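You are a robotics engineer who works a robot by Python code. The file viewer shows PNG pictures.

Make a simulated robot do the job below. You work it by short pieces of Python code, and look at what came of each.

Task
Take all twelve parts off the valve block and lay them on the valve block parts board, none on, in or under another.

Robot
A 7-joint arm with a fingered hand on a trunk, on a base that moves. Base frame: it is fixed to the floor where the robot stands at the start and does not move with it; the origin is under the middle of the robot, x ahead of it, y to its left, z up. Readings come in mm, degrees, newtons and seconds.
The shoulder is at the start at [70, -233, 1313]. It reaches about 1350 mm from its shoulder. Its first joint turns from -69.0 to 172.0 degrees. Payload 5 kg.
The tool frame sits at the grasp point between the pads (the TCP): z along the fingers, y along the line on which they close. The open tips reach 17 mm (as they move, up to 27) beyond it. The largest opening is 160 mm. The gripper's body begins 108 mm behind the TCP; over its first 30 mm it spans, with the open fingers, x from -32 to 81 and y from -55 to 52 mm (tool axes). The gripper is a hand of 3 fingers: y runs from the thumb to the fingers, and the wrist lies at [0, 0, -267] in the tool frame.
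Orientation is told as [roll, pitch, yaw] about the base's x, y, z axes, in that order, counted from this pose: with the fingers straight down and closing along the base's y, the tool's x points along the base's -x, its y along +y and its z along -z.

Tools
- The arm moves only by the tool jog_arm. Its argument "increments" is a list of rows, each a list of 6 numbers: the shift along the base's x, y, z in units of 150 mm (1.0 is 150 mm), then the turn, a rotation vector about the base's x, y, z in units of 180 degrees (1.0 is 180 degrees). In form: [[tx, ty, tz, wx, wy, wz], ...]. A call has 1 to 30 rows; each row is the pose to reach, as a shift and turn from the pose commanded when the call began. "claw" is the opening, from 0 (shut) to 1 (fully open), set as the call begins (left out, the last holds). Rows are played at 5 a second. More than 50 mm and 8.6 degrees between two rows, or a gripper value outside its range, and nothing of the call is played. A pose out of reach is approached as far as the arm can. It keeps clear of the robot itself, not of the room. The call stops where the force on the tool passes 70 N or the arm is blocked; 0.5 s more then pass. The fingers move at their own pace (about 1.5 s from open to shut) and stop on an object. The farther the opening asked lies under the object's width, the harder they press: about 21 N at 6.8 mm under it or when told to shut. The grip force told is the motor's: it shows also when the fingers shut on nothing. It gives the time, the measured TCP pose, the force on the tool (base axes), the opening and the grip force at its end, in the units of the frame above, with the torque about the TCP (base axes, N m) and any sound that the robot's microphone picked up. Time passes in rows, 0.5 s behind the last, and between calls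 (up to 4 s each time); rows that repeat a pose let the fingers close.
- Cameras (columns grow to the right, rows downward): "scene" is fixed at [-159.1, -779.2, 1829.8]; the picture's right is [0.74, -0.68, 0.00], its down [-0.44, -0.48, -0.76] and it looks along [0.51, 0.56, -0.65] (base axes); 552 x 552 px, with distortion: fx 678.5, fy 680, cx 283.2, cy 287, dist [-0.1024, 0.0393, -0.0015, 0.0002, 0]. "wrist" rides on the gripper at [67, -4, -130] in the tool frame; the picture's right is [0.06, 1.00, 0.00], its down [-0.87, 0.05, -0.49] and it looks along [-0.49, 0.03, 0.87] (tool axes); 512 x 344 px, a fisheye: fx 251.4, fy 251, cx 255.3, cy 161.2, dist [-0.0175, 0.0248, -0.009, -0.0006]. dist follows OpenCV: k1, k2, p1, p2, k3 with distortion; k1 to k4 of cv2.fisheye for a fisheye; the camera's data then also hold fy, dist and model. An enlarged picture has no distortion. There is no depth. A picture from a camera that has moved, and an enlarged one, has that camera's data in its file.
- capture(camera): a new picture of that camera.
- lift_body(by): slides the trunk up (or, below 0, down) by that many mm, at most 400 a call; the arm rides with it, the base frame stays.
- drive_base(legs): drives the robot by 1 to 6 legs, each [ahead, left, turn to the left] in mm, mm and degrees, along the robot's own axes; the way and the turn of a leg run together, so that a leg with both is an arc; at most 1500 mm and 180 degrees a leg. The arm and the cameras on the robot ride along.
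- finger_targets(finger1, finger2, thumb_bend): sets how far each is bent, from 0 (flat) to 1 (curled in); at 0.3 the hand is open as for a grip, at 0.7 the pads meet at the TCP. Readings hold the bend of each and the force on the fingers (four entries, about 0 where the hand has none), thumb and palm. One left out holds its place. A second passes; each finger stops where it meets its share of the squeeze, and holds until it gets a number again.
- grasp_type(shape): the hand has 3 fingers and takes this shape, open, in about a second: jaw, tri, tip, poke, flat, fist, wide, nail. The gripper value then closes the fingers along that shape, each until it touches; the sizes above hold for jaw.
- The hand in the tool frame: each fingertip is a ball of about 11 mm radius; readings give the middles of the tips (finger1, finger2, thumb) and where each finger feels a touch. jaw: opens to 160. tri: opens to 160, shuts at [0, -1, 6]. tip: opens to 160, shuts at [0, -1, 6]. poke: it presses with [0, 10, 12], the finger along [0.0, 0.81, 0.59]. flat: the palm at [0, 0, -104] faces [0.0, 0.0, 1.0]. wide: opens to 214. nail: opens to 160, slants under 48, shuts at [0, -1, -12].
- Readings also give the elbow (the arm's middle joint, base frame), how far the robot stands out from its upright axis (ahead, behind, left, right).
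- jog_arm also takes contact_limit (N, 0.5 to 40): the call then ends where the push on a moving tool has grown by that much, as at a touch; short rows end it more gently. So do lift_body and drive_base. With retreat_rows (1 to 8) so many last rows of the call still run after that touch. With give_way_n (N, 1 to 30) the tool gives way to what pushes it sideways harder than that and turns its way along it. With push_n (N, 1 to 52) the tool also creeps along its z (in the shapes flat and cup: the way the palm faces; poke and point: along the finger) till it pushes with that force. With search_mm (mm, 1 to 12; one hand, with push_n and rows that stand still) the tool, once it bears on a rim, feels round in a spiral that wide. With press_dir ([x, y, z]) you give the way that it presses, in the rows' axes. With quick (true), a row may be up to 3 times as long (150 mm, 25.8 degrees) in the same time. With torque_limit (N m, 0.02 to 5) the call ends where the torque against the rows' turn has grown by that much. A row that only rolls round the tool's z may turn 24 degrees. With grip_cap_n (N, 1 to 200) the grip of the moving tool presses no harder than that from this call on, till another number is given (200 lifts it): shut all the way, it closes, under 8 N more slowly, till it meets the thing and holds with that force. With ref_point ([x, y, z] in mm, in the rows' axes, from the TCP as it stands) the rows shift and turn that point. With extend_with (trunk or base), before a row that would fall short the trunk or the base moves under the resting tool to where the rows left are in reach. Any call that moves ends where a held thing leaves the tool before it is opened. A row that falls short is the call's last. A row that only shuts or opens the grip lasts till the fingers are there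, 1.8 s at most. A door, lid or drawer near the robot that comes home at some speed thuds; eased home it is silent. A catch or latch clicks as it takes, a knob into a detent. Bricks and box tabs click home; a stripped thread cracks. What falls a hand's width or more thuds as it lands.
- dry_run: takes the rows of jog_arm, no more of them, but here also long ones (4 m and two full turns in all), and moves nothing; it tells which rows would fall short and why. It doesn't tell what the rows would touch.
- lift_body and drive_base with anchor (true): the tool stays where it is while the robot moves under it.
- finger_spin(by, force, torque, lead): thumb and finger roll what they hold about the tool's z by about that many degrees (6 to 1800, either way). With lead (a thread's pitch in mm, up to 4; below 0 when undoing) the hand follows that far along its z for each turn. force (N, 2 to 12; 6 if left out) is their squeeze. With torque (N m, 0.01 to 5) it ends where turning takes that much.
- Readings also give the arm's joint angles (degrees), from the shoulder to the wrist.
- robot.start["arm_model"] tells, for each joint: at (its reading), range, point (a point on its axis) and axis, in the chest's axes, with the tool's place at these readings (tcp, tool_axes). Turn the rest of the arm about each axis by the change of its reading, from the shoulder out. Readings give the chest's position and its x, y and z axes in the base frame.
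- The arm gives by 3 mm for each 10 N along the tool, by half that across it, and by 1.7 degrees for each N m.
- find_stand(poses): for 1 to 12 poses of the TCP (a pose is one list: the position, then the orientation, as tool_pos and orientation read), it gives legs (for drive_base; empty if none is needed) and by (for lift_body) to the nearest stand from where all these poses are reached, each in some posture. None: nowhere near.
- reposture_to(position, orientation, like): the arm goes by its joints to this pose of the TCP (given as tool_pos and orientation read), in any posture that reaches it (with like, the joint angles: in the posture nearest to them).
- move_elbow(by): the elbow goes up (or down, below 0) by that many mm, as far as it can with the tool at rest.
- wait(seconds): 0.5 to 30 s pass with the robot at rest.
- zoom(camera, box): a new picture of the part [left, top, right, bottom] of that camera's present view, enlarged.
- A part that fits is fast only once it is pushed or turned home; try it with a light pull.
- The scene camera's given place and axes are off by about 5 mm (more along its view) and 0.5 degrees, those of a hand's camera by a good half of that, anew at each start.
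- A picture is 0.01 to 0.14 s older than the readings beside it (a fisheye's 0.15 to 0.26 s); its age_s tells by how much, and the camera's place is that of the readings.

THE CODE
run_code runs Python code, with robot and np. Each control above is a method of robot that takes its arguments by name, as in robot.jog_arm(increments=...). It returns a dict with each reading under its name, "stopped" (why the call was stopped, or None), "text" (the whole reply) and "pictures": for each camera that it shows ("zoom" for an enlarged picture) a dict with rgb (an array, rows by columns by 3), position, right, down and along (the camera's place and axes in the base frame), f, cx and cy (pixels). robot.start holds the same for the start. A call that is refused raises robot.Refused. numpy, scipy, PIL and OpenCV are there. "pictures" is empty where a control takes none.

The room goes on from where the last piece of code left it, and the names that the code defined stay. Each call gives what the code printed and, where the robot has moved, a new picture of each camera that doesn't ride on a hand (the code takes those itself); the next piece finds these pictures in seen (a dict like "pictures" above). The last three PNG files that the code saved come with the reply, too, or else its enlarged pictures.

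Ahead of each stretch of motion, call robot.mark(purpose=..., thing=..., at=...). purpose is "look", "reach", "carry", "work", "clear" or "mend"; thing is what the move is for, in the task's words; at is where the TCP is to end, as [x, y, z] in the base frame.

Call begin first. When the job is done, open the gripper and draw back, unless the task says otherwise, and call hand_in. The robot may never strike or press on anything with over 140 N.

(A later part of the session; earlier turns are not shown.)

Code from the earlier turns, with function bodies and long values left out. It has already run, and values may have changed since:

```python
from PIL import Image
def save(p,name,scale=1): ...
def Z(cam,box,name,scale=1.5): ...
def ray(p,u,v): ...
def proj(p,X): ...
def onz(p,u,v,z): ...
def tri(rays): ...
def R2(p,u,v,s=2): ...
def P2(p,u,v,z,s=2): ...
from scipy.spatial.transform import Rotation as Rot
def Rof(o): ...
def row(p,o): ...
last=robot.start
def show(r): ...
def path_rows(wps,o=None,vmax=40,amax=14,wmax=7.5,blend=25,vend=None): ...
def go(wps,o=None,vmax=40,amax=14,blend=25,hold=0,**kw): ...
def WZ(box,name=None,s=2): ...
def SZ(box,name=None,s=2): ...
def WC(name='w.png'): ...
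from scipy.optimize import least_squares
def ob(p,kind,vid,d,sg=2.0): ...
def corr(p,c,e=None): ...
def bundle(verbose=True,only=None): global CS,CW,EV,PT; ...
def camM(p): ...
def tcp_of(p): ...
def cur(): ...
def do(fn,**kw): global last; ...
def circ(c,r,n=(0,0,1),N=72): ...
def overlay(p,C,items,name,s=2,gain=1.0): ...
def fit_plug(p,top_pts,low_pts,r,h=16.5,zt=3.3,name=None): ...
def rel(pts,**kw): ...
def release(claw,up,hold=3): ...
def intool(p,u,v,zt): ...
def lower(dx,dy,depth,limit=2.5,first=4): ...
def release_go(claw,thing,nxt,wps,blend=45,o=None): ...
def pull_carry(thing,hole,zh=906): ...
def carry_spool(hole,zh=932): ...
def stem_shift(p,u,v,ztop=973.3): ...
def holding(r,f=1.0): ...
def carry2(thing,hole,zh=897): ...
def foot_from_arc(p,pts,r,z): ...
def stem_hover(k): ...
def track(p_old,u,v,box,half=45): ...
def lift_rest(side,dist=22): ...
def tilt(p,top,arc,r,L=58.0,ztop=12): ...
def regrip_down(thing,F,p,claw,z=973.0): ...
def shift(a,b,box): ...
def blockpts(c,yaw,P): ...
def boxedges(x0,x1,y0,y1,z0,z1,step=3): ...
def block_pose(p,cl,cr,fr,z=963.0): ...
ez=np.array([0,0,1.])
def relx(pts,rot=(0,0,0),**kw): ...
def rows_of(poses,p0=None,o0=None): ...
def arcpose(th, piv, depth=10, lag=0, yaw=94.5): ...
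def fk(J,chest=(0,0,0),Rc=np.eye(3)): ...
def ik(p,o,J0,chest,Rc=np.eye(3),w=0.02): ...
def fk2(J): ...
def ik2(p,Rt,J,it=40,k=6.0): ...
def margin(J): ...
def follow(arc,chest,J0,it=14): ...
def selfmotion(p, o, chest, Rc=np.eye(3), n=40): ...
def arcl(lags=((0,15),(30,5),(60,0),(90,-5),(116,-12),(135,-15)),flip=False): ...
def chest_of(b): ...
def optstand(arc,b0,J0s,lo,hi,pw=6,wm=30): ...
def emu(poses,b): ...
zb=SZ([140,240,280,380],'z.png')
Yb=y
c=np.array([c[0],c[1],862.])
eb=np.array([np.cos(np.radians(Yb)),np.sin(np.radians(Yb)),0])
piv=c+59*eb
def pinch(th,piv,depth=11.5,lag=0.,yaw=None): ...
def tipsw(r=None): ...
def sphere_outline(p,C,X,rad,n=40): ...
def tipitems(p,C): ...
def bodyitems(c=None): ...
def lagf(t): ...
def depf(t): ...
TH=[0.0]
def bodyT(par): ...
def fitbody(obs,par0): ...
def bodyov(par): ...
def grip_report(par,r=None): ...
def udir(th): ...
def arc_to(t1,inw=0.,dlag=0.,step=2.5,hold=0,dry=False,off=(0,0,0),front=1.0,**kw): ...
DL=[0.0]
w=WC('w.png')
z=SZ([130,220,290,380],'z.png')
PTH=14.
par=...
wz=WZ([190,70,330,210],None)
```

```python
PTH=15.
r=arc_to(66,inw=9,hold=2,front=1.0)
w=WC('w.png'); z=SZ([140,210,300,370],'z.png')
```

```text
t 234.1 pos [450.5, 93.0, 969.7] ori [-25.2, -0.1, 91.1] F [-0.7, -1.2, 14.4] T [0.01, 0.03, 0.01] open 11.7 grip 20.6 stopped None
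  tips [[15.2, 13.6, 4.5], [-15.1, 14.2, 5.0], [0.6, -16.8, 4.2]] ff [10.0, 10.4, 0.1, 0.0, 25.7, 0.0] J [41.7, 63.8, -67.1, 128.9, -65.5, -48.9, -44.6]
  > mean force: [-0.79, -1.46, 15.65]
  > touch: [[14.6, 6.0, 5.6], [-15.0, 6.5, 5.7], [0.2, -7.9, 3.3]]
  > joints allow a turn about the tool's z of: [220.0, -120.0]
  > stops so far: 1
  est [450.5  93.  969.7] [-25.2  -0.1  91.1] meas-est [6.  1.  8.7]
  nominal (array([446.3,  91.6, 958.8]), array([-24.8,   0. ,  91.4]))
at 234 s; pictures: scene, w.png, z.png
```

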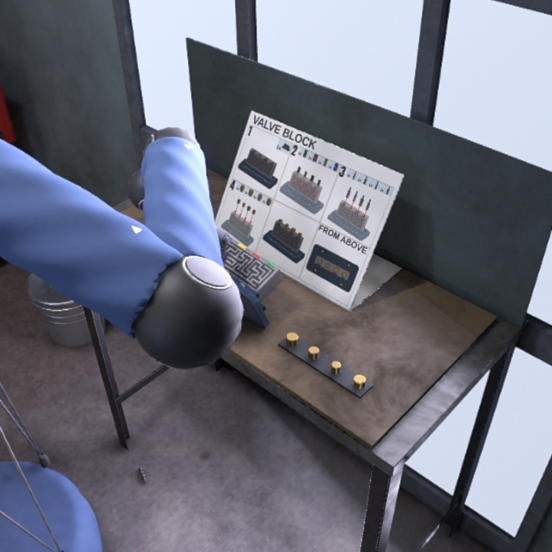

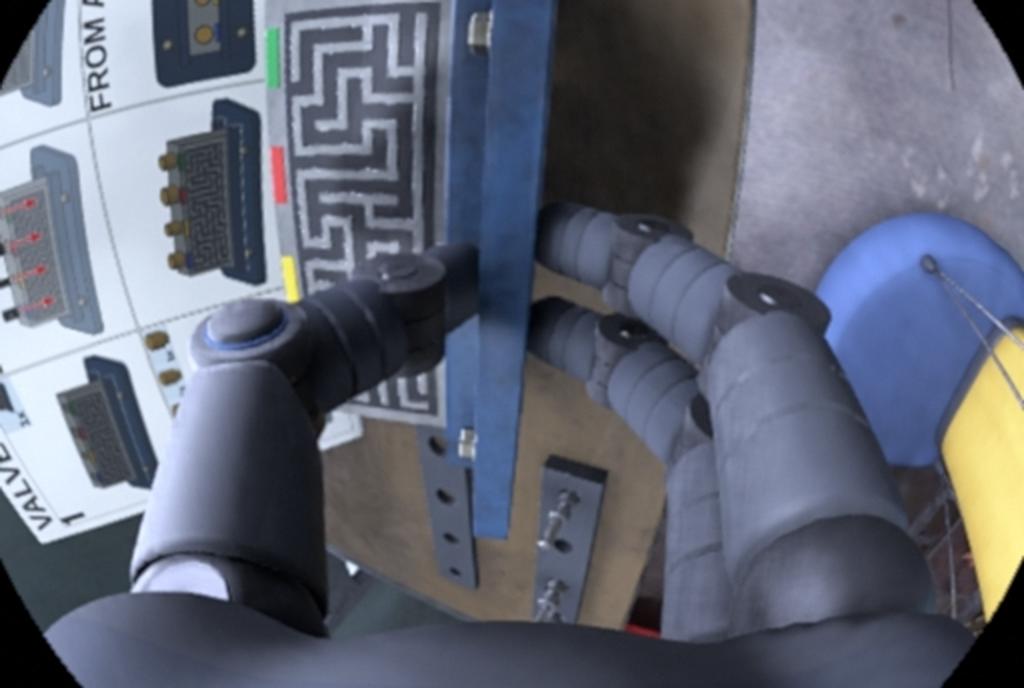

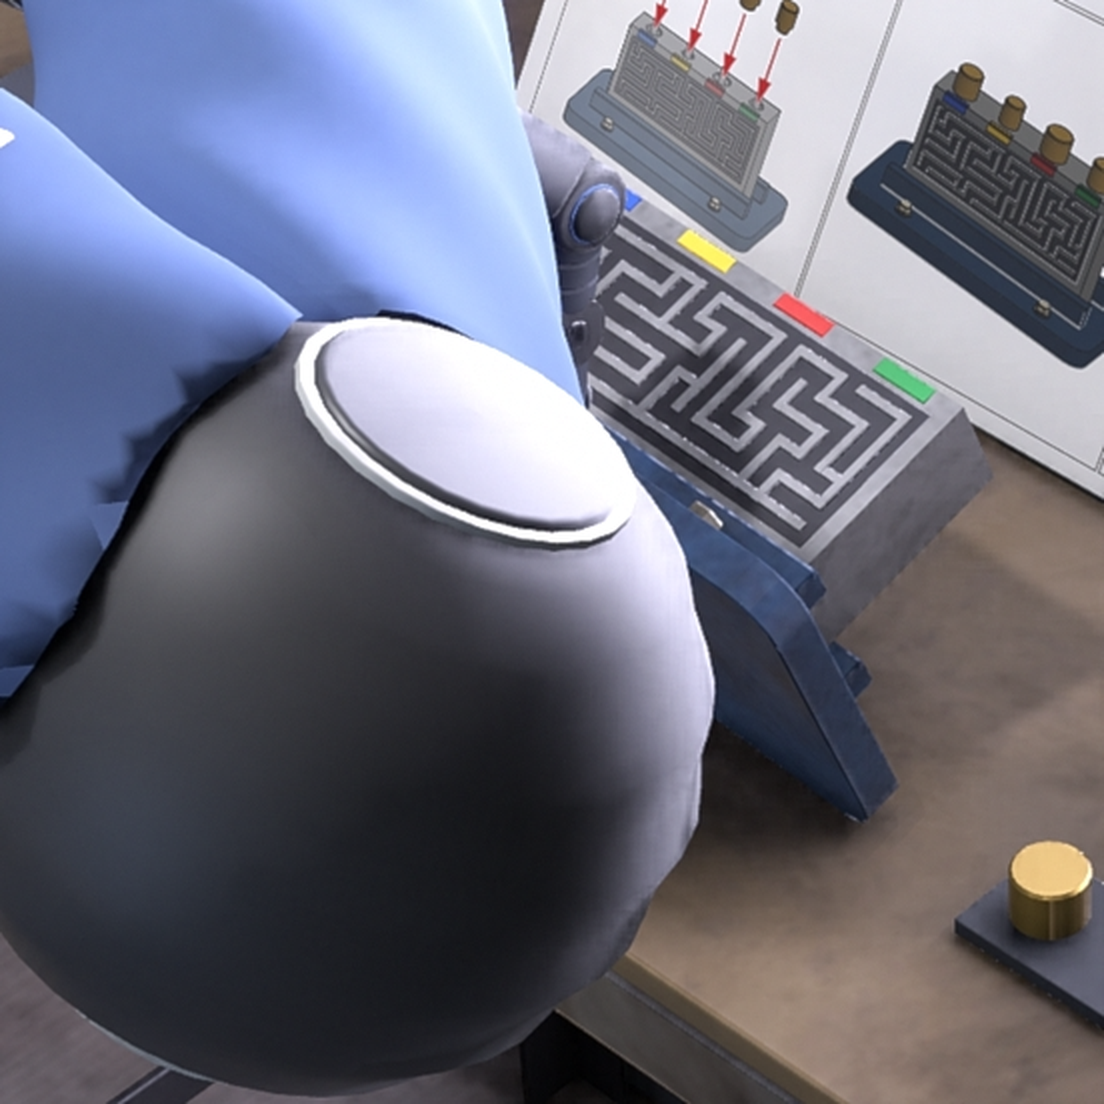

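```python
def onplane(pic,C,u,v,P0,n):
    q=corr(pic,C); a=P2(q,u,v,0.0); o=q['position']; d=a-o; return o+d*((P0-o)@n)/(d@n)
Rb=Rot.from_euler('z',Yb,degrees=True).as_matrix()
for uv in [(583,470),(641,513),(468,389),(524,429),(356,310),(412,349),(245,236),(665,697)]:
    print(uv,(onplane(zb,CS,*uv,c-18*eb,eb)-c)@Rb)
for uv in [(223,505),(563,769),(823,600)]:
    print(uv,(P2(corr(zb,CS),*uv,862+23)-c)@Rb)
im=Image.fromarray(np.clip(255*(w['rgb']/255.)**(1/1.4),0,255).astype(np.uint8)).crop((120,0,300,290)).resize((720,1160),Image.LANCZOS); im.save('a.png')
```

```text
(583, 470) [-18.  -55.5  97. ]
(641, 513) [-18.  -77.5  96.9]
(468, 389) [-18.  -10.5  95.7]
(524, 429) [-18.  -32.6  96.2]
(356, 310) [-18.   35.1  94.5]
(412, 349) [-18.   12.1  95.3]
(245, 236) [-18.   82.4  91.6]
(665, 697) [-18.  -80.7  36.8]
(223, 505) [-45.2  68.9  23. ]
(563, 769) [-44.5 -71.   23. ]
(823, 600) [ 43.4 -70.6  23. ]
at 234 s; pictures: a.png
```

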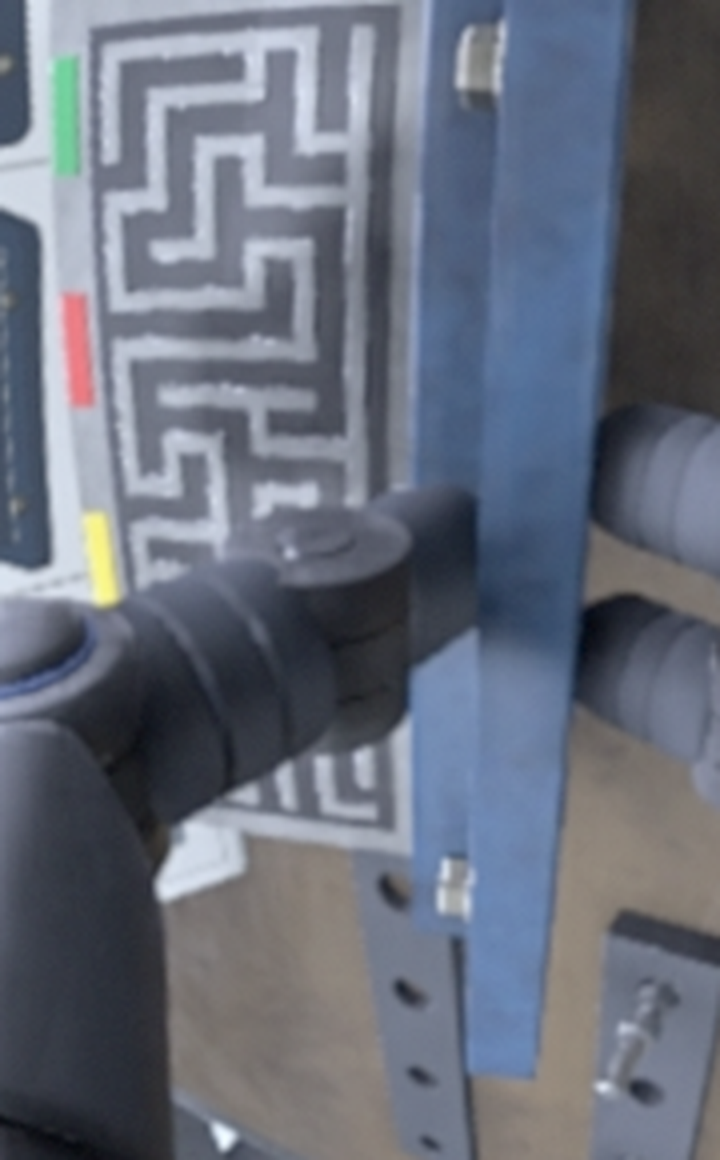

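```python
LG,LR,LY,LB=[(-18.3,yy,98.3) for yy in (-66,-22,22,66)]
BR,BL=(-44,-70,24),(-44,70,24)
ow=[(w,CW,LG,(273,58)),(w,CW,LR,(279.5,175)),(w,CW,LY,(291,279)),(w,CW,BR,(470,32)),(w,CW,BL,(460,443))]
os_=[(z,CS,(18,-88,101),(991,470)),(z,CS,(-18,-88,101),(962,407)),(z,CS,LG,(904,381)),(z,CS,LR,(803,315)),(z,CS,LY,(706,251))]
par=fitbody(ow,[486,94,1,70]); grip_report(par)
par2=fitbody(os_,[486,94,1,70]); grip_report(par2)
overlay(w,CW,bodyov(par)+tipitems(w,CW),'b.png',gain=1.4); overlay(z,CS,bodyov(par2),'a.png')
```

```text
fit [486.4  95.    1.2  68.1] res [ 1.1  0.9  0.6 -0.   1.3  1.3  0.   3.2  1.1 -9. ]
tips in body (depth,y,z): [(np.float64(9.9), np.float64(-16.4), np.float64(-6.6)), (np.float64(10.5), np.float64(13.9), np.float64(-7.1)), (np.float64(7.9), np.float64(-1.9), np.float64(23.7))] lag -3.3
force on body (body axes) [14.8  1.4 -5.1] moment about pivot -504 twist -30
fit [484.2  93.2   1.2  68.3] res [ 3.6  4.1 -0.6 -0.3 -0.9 -2.  -0.8 -1.4 -1.3 -0.6]
tips in body (depth,y,z): [(np.float64(10.8), np.float64(-14.6), np.float64(-4.8)), (np.float64(11.3), np.float64(15.7), np.float64(-5.3)), (np.float64(8.7), np.float64(-0.1), np.float64(25.6))] lag -3.5
force on body (body axes) [14.8  1.4 -5. ] moment about pivot -468 twist -30
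at 234 s; pictures: b.png, a.png
```

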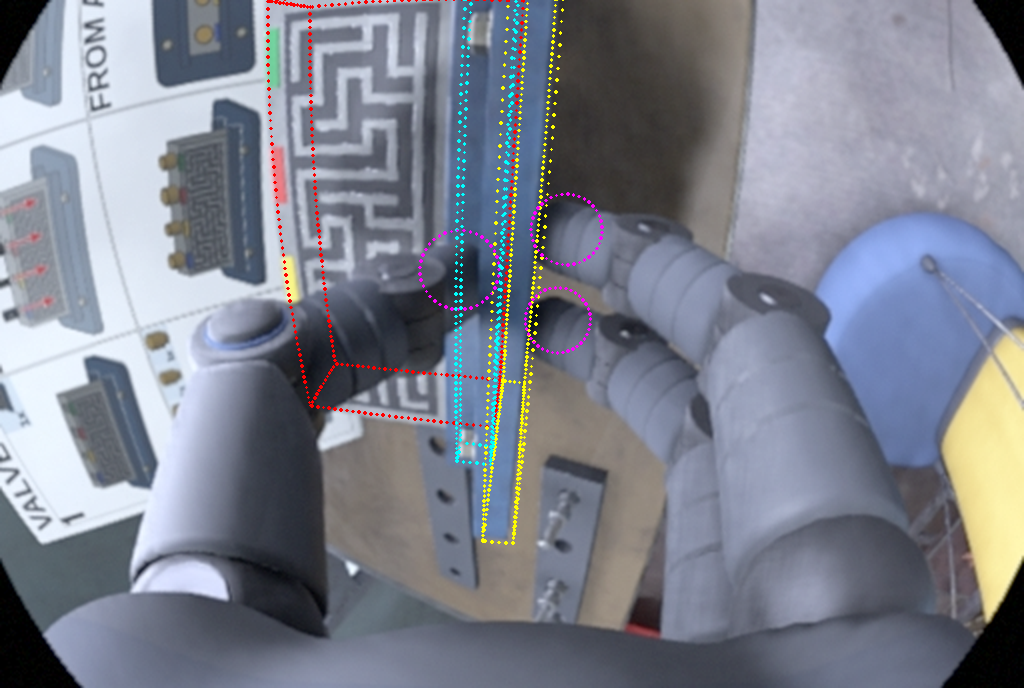

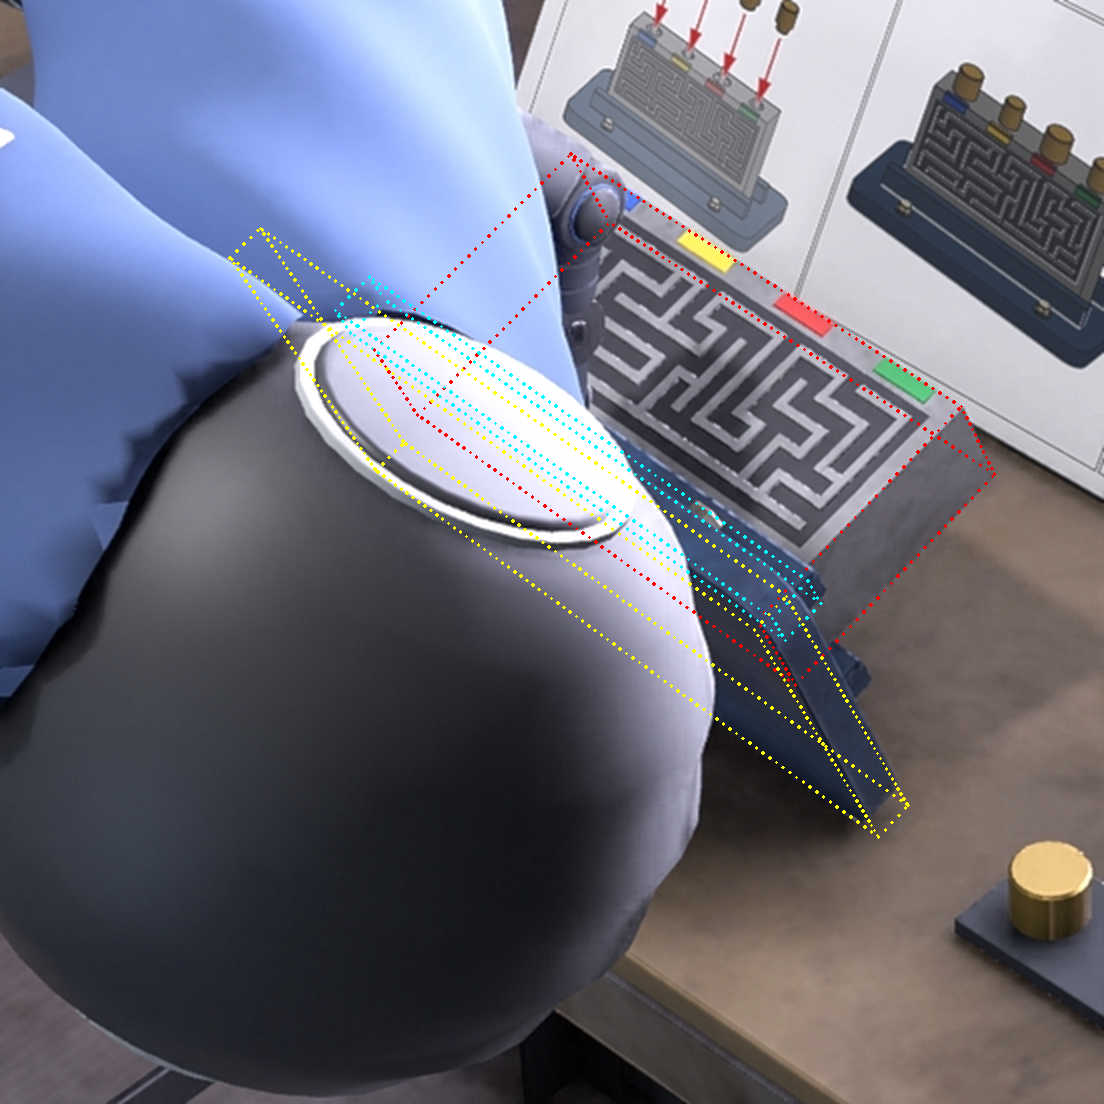

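```python
PIV=[485.5,94.3,1.2]
def tcpmodel(th,roll,dt,F=0.):
    R,t=bodyT(PIV+[th]); lag=np.radians(roll+90-th); o=np.array([roll,0,91.3])
    D=30.6/np.cos(lag); T=R@np.array([-59+dt,-1,23.8])+t
    return T-Rof(o)@np.array([0,-D/2+0.8+0.47*F,4.2]),o
ST=dict(th=68.2,roll=-25.2,dt=8.3,F=-5.)
print(tcpmodel(*ST.values()),last['tool_pos'])
def tilt_to(th,roll,dt,F,n=None,hold=2,extra=(0,0,0),dry=False,**kw):
    a=np.array(list(ST.values())); b=np.array([th,roll,dt,F],float)
    if n is None: n=max(4,int(np.ceil(max(abs(b[0]-a[0]),abs(b[1]-a[1]))/2.2))+1)
    prof=np.minimum(np.minimum(np.arange(1,n+1),np.arange(n,0,-1)),2.0); f=np.cumsum(prof)/prof.sum()
    pa,oa=tcpmodel(*a); poses=[]
    for x in f:
        p,o=tcpmodel(*(a+(b-a)*x)); poses.append((p+x*np.array(extra),o))
    rows=rows_of(poses,pa,oa); rows+=[rows[-1]]*hold
    d=robot.dry_run(increments=rows)
    if dry or 'every row' not in d['text']: print(d['text'],np.array([p for p,o in poses])); return None
    r=do(robot.jog_arm,increments=rows,**kw); ST.update(th=th,roll=roll,dt=dt,F=F); print('  model',poses[-1]); return r
r=tilt_to(99,-25.2,11.5,-9,extra=(-1,0,0))
w=WC('w.png'); z=SZ([170,220,320,370],'z.png')
```

```text
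(array([449.8,  92.5, 969.3]), array([-25.2,   0. ,  91.3])) [450.5, 93.0, 969.7]
t 237.6 pos [507.5, 92.9, 963.3] ori [-23.5, -0.2, 91.2] F [10.5, 0.8, 24.2] T [0.02, 1.02, 0.06] open 13.6 grip 21.3 stopped None
  tips [[15.6, 9.1, 1.6], [-14.9, 8.6, 2.5], [0.1, -31.2, 8.7]] ff [16.9, 21.2, 0.0, 0.0, 43.1, 0.0] J [44.2, 60.1, -65.7, 121.9, -67.6, -44.9, -46.9]
  > mean force: [9.32, 1.25, 23.81]
  > touch: [[16.2, 5.2, 14.1], [-14.1, 5.4, 14.5], [0.4, -26.9, -3.8]]
  > joints allow a turn about the tool's z of: [230.0, -120.0]
  > stops so far: 1
  est [507.5  92.9 963.3] [-23.5  -0.2  91.2] meas-est [ 3.6 -1.2  2.6]
  model (array([503.2,  93.7, 960.3]), array([-25.2,   0. ,  91.3]))
at 238 s; pictures: scene, w.png, z.png
```

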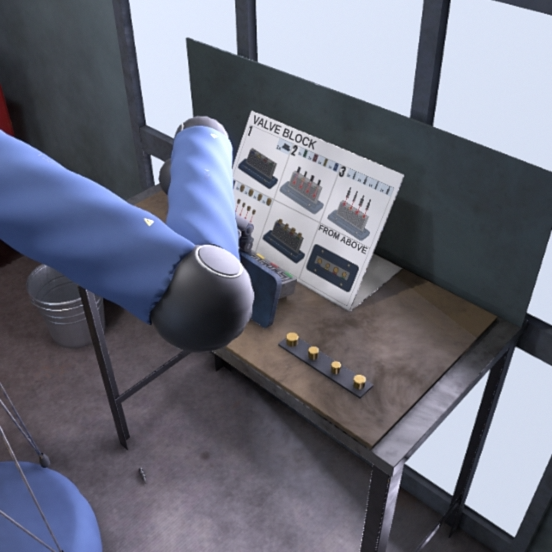

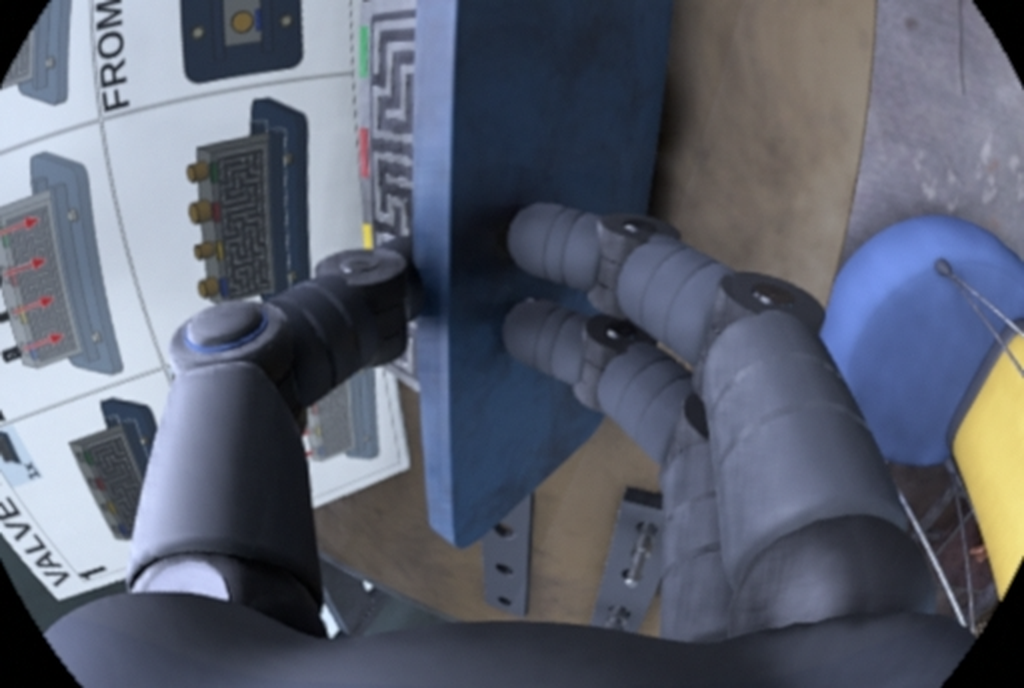

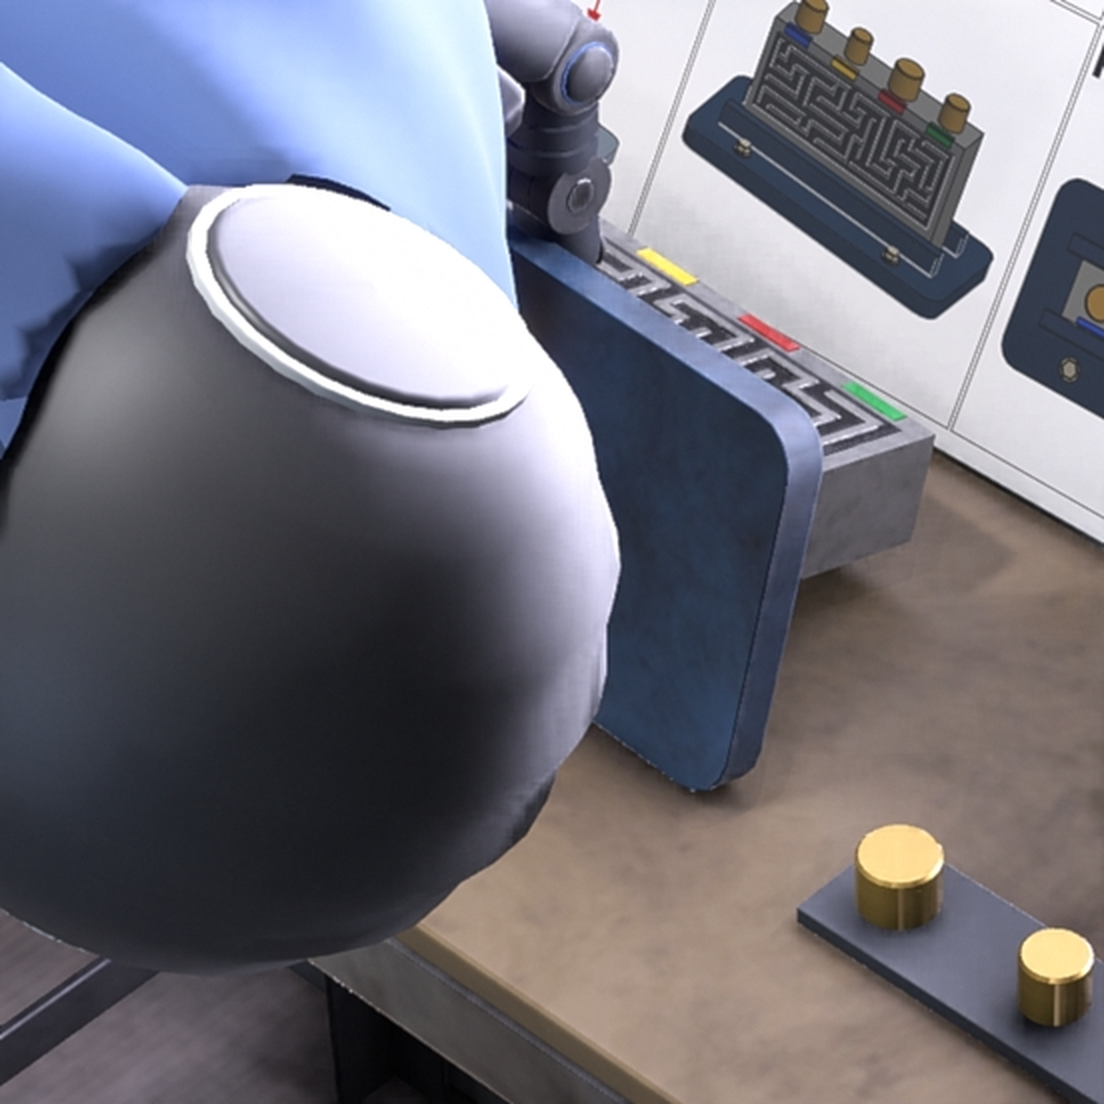

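```python
os_=[(z,CS,(18,-88,101),(910,543)),(z,CS,(-18,-88,101),(935,434)),(z,CS,LG,(874,400)),(z,CS,LR,(768,332)),(z,CS,LY,(667,266))]
ow=[(w,CW,LG,(363.5,52)),(w,CW,LR,(364,153))]
par=fitbody(os_+ow,[486,94,1,100]); grip_report(par)
overlay(w,CW,bodyov(par)+tipitems(w,CW),'b.png',gain=1.4); overlay(z,CS,bodyov(par),'a.png')
R,t=bodyT(par); print(R@[18,0,101]+t, R@[0,0,101]+t)
```

```text
fit [483.5  94.9   1.2 105.8] res [-0.2 -2.4 -0.6 -0.3  0.3  0.1  1.2  0.2  0.4  0.5  1.7  0.8  1.7 -1.1]
tips in body (depth,y,z): [(np.float64(25.1), np.float64(-18.1), np.float64(-9.9)), (np.float64(25.4), np.float64(12.4), np.float64(-9.0)), (np.float64(5.1), np.float64(-2.7), np.float64(25.8))] lag -39.3
force on body (body axes) [25.5 -1.1 -2.5] moment about pivot -1753 twist -1019
[592.4  97.2 878.1] [597.3  97.3 895.4]
at 238 s; pictures: b.png, a.png
```

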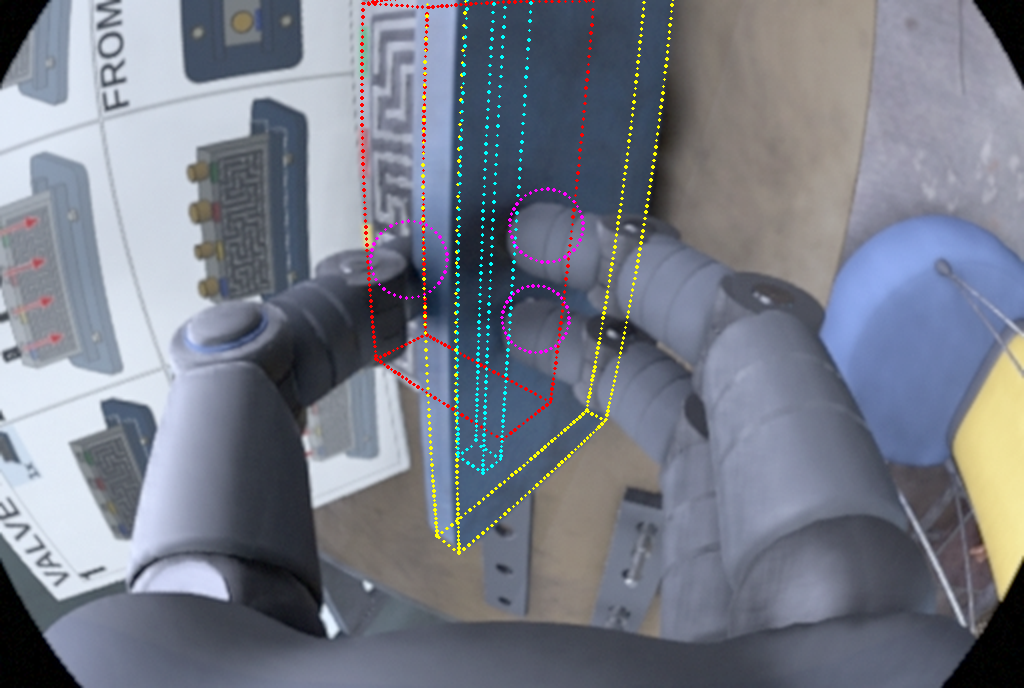

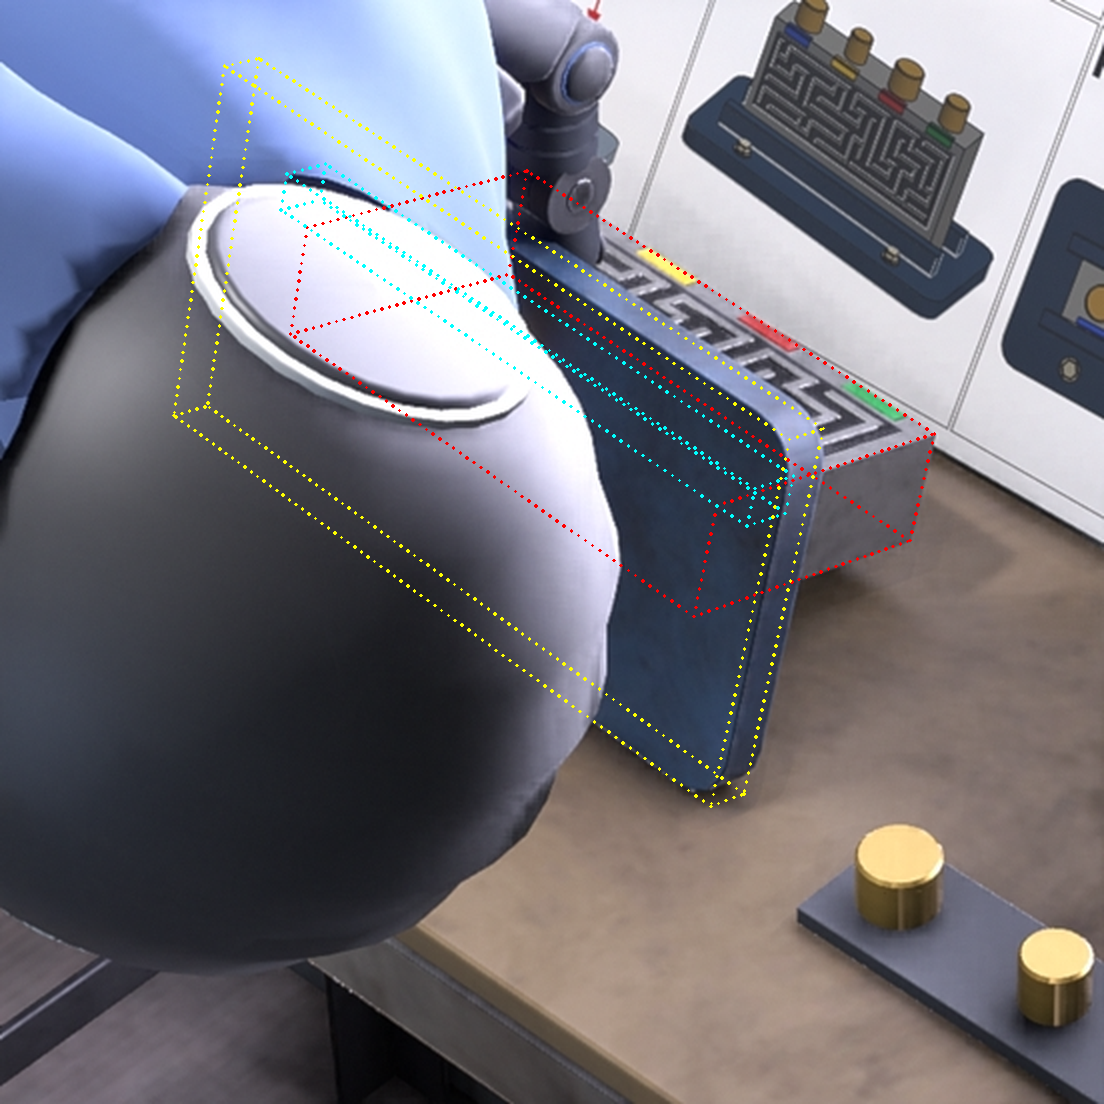

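```python
def rigid_rows(dth,P,n,hold=0,extra=(0,0,0),droll=0.,yaw=1.2):
    p0=np.array(last['tool_pos'],float); o0=np.array(last['orientation'],float)
    ax=np.array([-np.sin(np.radians(yaw)),np.cos(np.radians(yaw)),0])
    prof=np.minimum(np.minimum(np.arange(1,n+1),np.arange(n,0,-1)),2.0); f=np.cumsum(prof)/prof.sum(); rows=[]
    for x in f:
        Rr=Rot.from_rotvec(ax*np.radians(dth*x)).as_matrix(); p=P+Rr@(p0-P)+x*np.array(extra)
        rows.append([float(v) for v in list((p-p0)/150)+list(ax*(dth+droll)*x/180)])
    return rows+[rows[-1]]*hold
P2v=np.array([498.5,95.2,862.])
S106=z
rows=rigid_rows(8.5,P2v,5,hold=5); print(robot.dry_run(increments=rows)['text'])
r=do(robot.jog_arm,increments=rows)
w=WC('w.png'); z=SZ([200,230,320,350],'z.png')
```

```text
every row is in reach
fingertips at the last pose, as now bent (base frame): [[510.0, 79.0, 939.0], [510.0, 109.0, 939.0], [550.0, 95.0, 944.0]]
t 239.7 pos [523.2, 94.6, 958.9] ori [-14.9, -0.1, 91.1] F [15.0, 3.1, 13.2] T [0.02, 1.07, 0.06] open 13.2 grip 20.5 stopped None
  tips [[15.6, 9.1, 1.6], [-14.9, 8.6, 2.5], [-0.1, -31.7, 9.2]] ff [14.9, 18.5, 0.0, 0.1, 42.4, 0.0] J [50.0, 56.2, -67.2, 115.9, -77.8, -35.8, -42.0]
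  > mean force: [15.07, 2.33, 13.46]
  > touch: [[16.1, 5.1, 14.3], [-15.9, 5.2, 14.9], [0.3, -27.4, -4.2]]
  > joints allow a turn about the tool's z of: [220.0, -130.0]
  > stops so far: 1
  est [522.4  93.2 960.9] [-15.   -0.2  91.2] meas-est [ 0.8  1.4 -2. ]
at 240 s; pictures: scene, w.png, z.png
```

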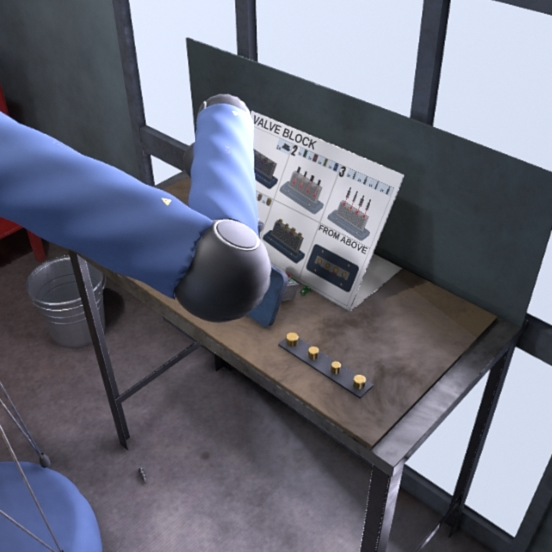

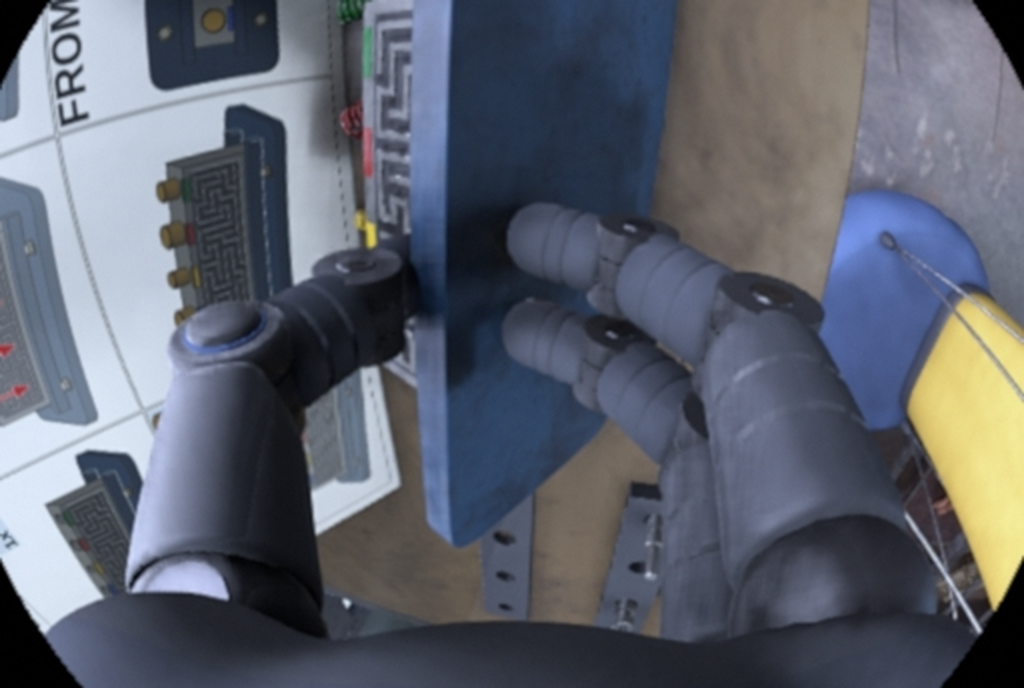

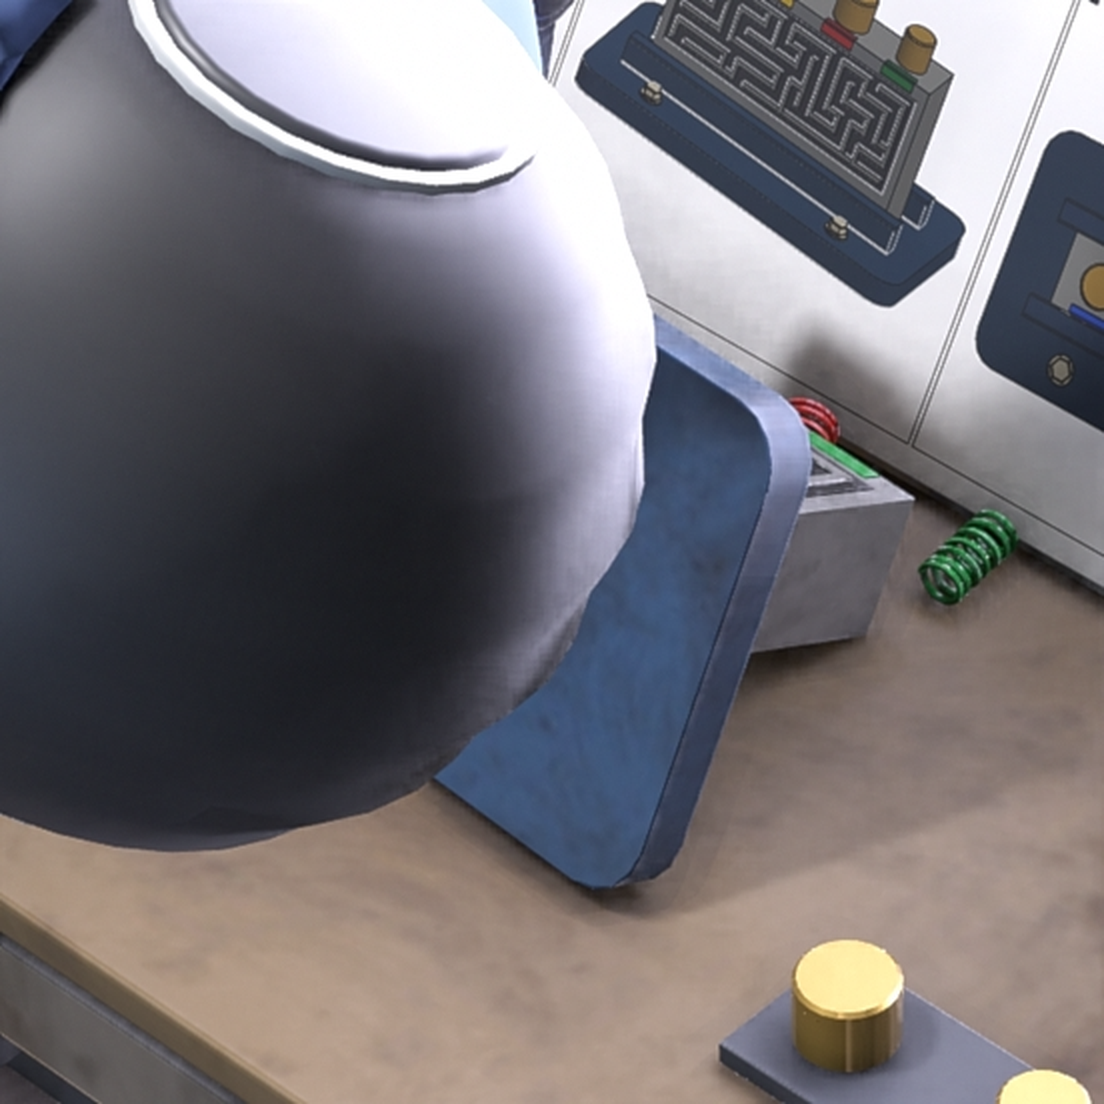

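```python
os_=[(z,CS,(18,-88,101),(866,634)),(z,CS,(-18,-88,101),(914,500))]
ow=[(w,CW,LG,(368,53)),(w,CW,LR,(368,153))]
par=fitbody(os_+ow,[483,94,1,114]); grip_report(par); R,t=bodyT(par); print(R@[18,0,101]+t)
wz=WZ([130,90,240,220],None); overlay(wz,CW,[([(635,y,870) for y in np.arange(100,230,10)],'lime'),([(635,163,870)],'blue')],'a.png',gain=1.5)
wz2=WZ([140,0,230,130],None); overlay(wz2,CW,[],'b.png',gain=1.5)
```

```text
fit [485.9  98.1  -0.4 115.8] res [-1.3 -0.8  0.6 -2.4  2.2 -1.  -0.  -2.8]
tips in body (depth,y,z): [(np.float64(28.5), np.float64(-19.0), np.float64(-12.4)), (np.float64(29.1), np.float64(11.5), np.float64(-12.1)), (np.float64(7.8), np.float64(-2.3), np.float64(23.2))] lag -40.7
force on body (body axes) [18.7 -2.4 -7.7] moment about pivot -2222 twist -1070
[596.2  97.4 862. ]
at 240 s; pictures: a.png, b.png
```

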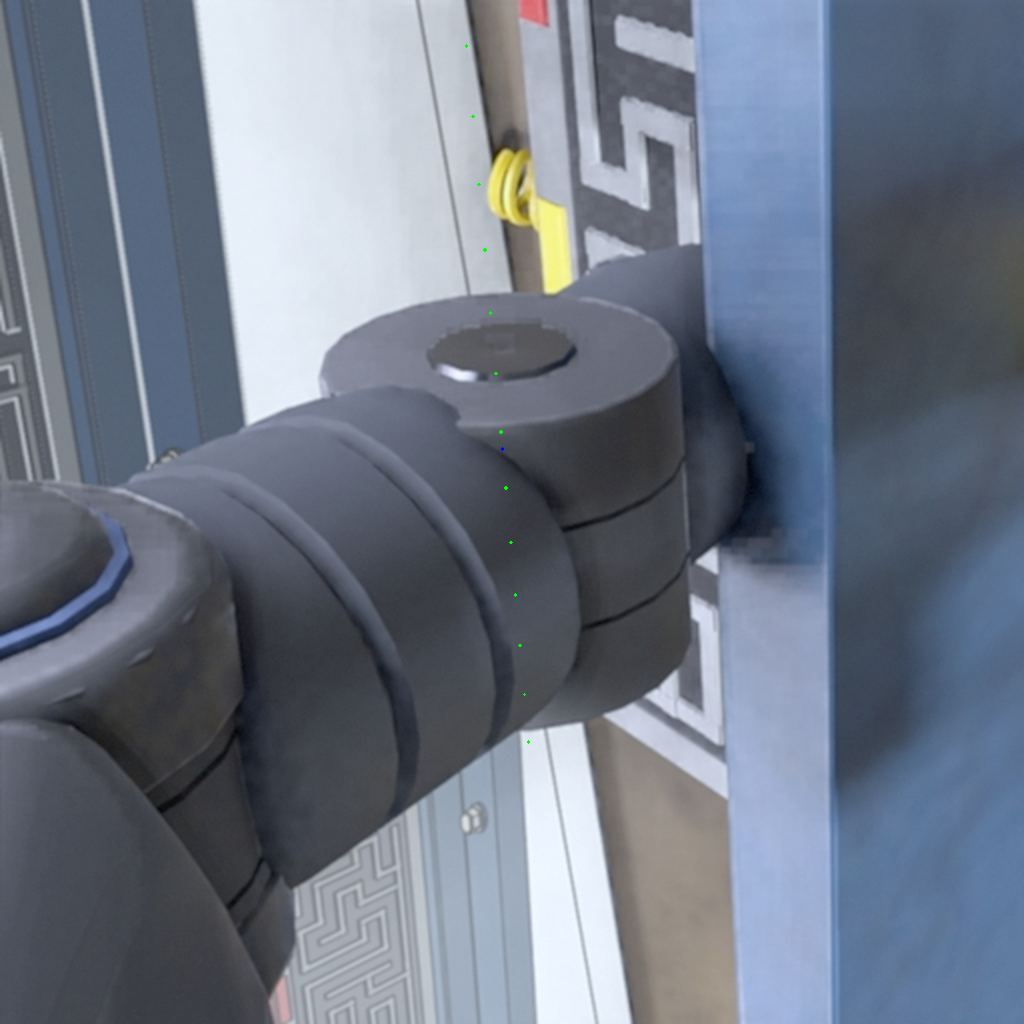

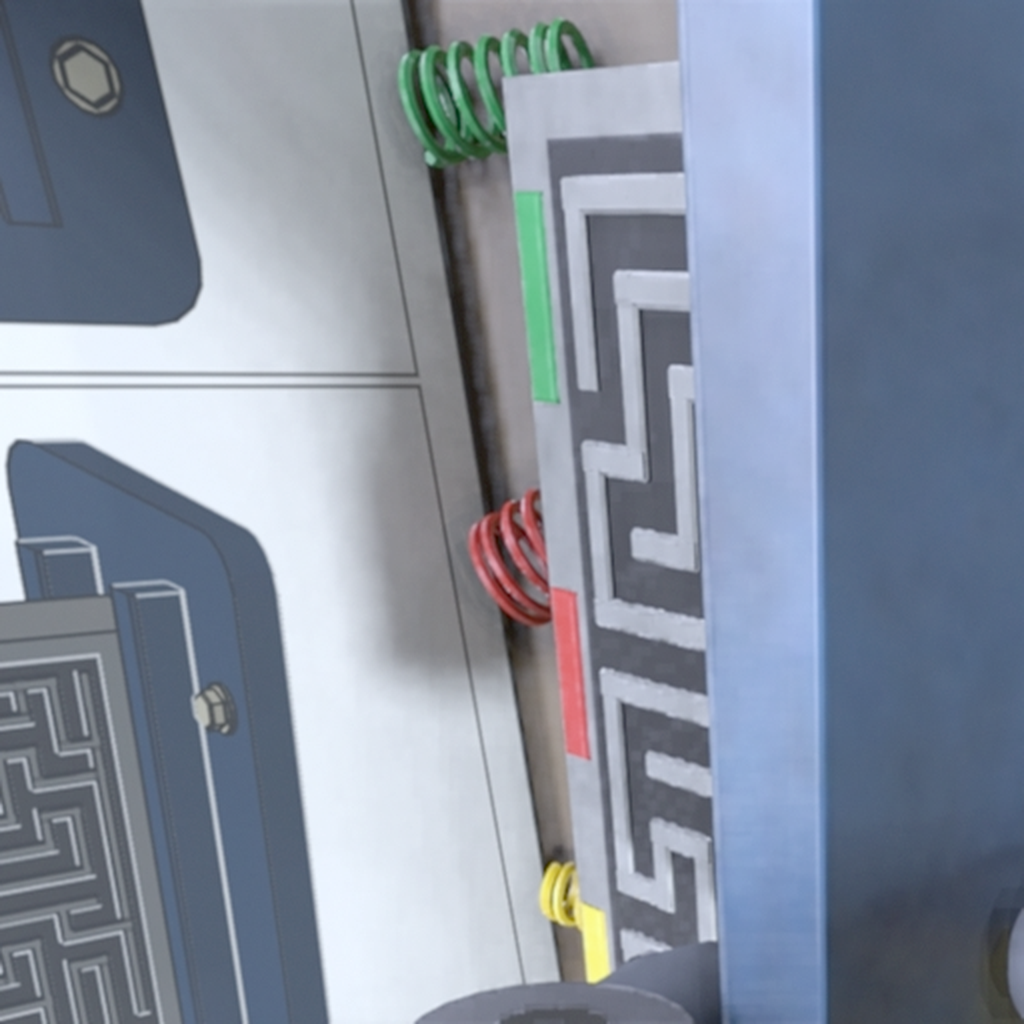

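```python
q=corr(wz,CW); q2=corr(wz2,CW)
for uv in [(470,10),(510,280),(585,730),(630,1010)]: print('card',P2(q,*uv,863))
for uv in [(402,10),(490,540),(556,980)]: print('card',P2(q2,*uv,863))
print('green ends',P2(q2,425,108,868.5),P2(corr(z,CS),941,582,868.5),P2(corr(z,CS),997,531,868.5))
print('red front',P2(q2,495,568,870),'yellow front',P2(q,500,187,867.5))
print('mouths',[R@[0,yy,101]+t for yy in (-66,-22,22,66)])
```

```text
card [638.4  97.  863. ]
card [635.6 137.3 863. ]
card [628.  220.4 863. ]
card [622.4 286.  863. ]
card [647.6  -1.5 863. ]
card [641.5  65.  863. ]
card [636.2 139.1 863. ]
green ends [641.8   9.9 868.5] [615.9   4.9 868.5] [638.3   8.9 868.5]
red front [636.5  67.9 870. ] yellow front [633.2 120.8 867.5]
mouths [array([603.6,  31.3, 878.2]), array([603.9,  75.3, 878.2]), array([604.2, 119.3, 878.2]), array([604.5, 163.3, 878.2])]
at 240 s; pictures: none, as the robot has not moved
```

```python
def tilt_rows(a,b,n,extra=(0,0,0),prof=None):
    a=np.array(a,float); b=np.array(b,float)
    if prof is None: prof=np.minimum(np.minimum(np.arange(1,n+1),np.arange(n,0,-1)),2.0)
    f=np.cumsum(prof)/prof.sum(); pa,oa=tcpmodel(*a)
    return rows_of([(tcpmodel(*(a+(b-a)*x))[0]+x*np.array(extra),tcpmodel(*(a+(b-a)*x))[1]) for x in f],pa,oa)
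def chain(r1,r2): return r1+[[float(x+y) for x,y in zip(r,r1[-1])] for r in r2]
r1=rigid_rows(-9.0,P2v,4,droll=-1.0)
r2=tilt_rows([99,-25.2,11.5,-9],[66,-24.7,9.5,-5],13,extra=(1,0,0),prof=np.r_[1.5,[2]*11,1])
rows=chain(r1,r2); rows+=[rows[-1]]*2
print(np.array(rows)[:,[0,2,4]]*[150,150,180]); print(robot.dry_run(increments=rows)['text'])
robot.mark(purpose='work',thing='valve block',at=[372.,90.,870.])
r=do(robot.jog_arm,increments=rows)
w=WC('w.png'); z=SZ([170,210,330,370],'z.png')
```

```text
[[ -2.5   0.6  -1.7]
 [ -7.7   1.6  -5. ]
 [-12.9   2.4  -8.3]
 [-15.5   2.7 -10. ]
 [-18.6   3.9 -10. ]
 [-22.8   5.2  -9.9]
 [-27.2   6.3  -9.9]
 [-31.7   7.5  -9.8]
 [-36.2   8.7  -9.8]
 [-40.9   9.8  -9.8]
 [-45.7  10.5  -9.7]
 [-50.5  11.   -9.7]
 [-55.3  11.2  -9.6]
 [-60.3  11.2  -9.6]
 [-65.2  10.9  -9.6]
 [-70.1  10.3  -9.5]
 [-72.6  10.   -9.5]
 [-72.6  10.   -9.5]
 [-72.6  10.   -9.5]]
every row is in reach
fingertips at the last pose, as now bent (base frame): [[439.0, 77.0, 948.0], [438.0, 107.0, 948.0], [478.0, 93.0, 960.0]]
t 243.7 pos [447.2, 94.2, 963.2] ori [-26.3, -0.2, 91.3] F [4.3, 1.4, 2.7] T [0.02, -0.08, -0.03] open 10.4 grip 20.8 stopped None
  tips [[14.4, 9.8, 4.5], [-15.0, 11.2, 3.6], [0.2, -20.5, 6.2]] ff [8.6, 8.5, 0.0, 0.0, 22.6, 0.0] J [40.9, 64.7, -68.2, 129.3, -61.3, -50.6, -47.4]
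  > mean force: [4.55, 0.72, 2.71]
  > touch: [[15.2, 3.1, 5.9], [-14.7, 2.9, 5.4], [0.4, -11.6, 5.3]]
  > joints allow a turn about the tool's z of: [220.0, -120.0]
  > stops so far: 1
  est [447.2  94.2 963.2] [-26.3  -0.2  91.3] meas-est [-2.6  2.5 -7.6]
at 244 s; pictures: scene, w.png, z.png
```

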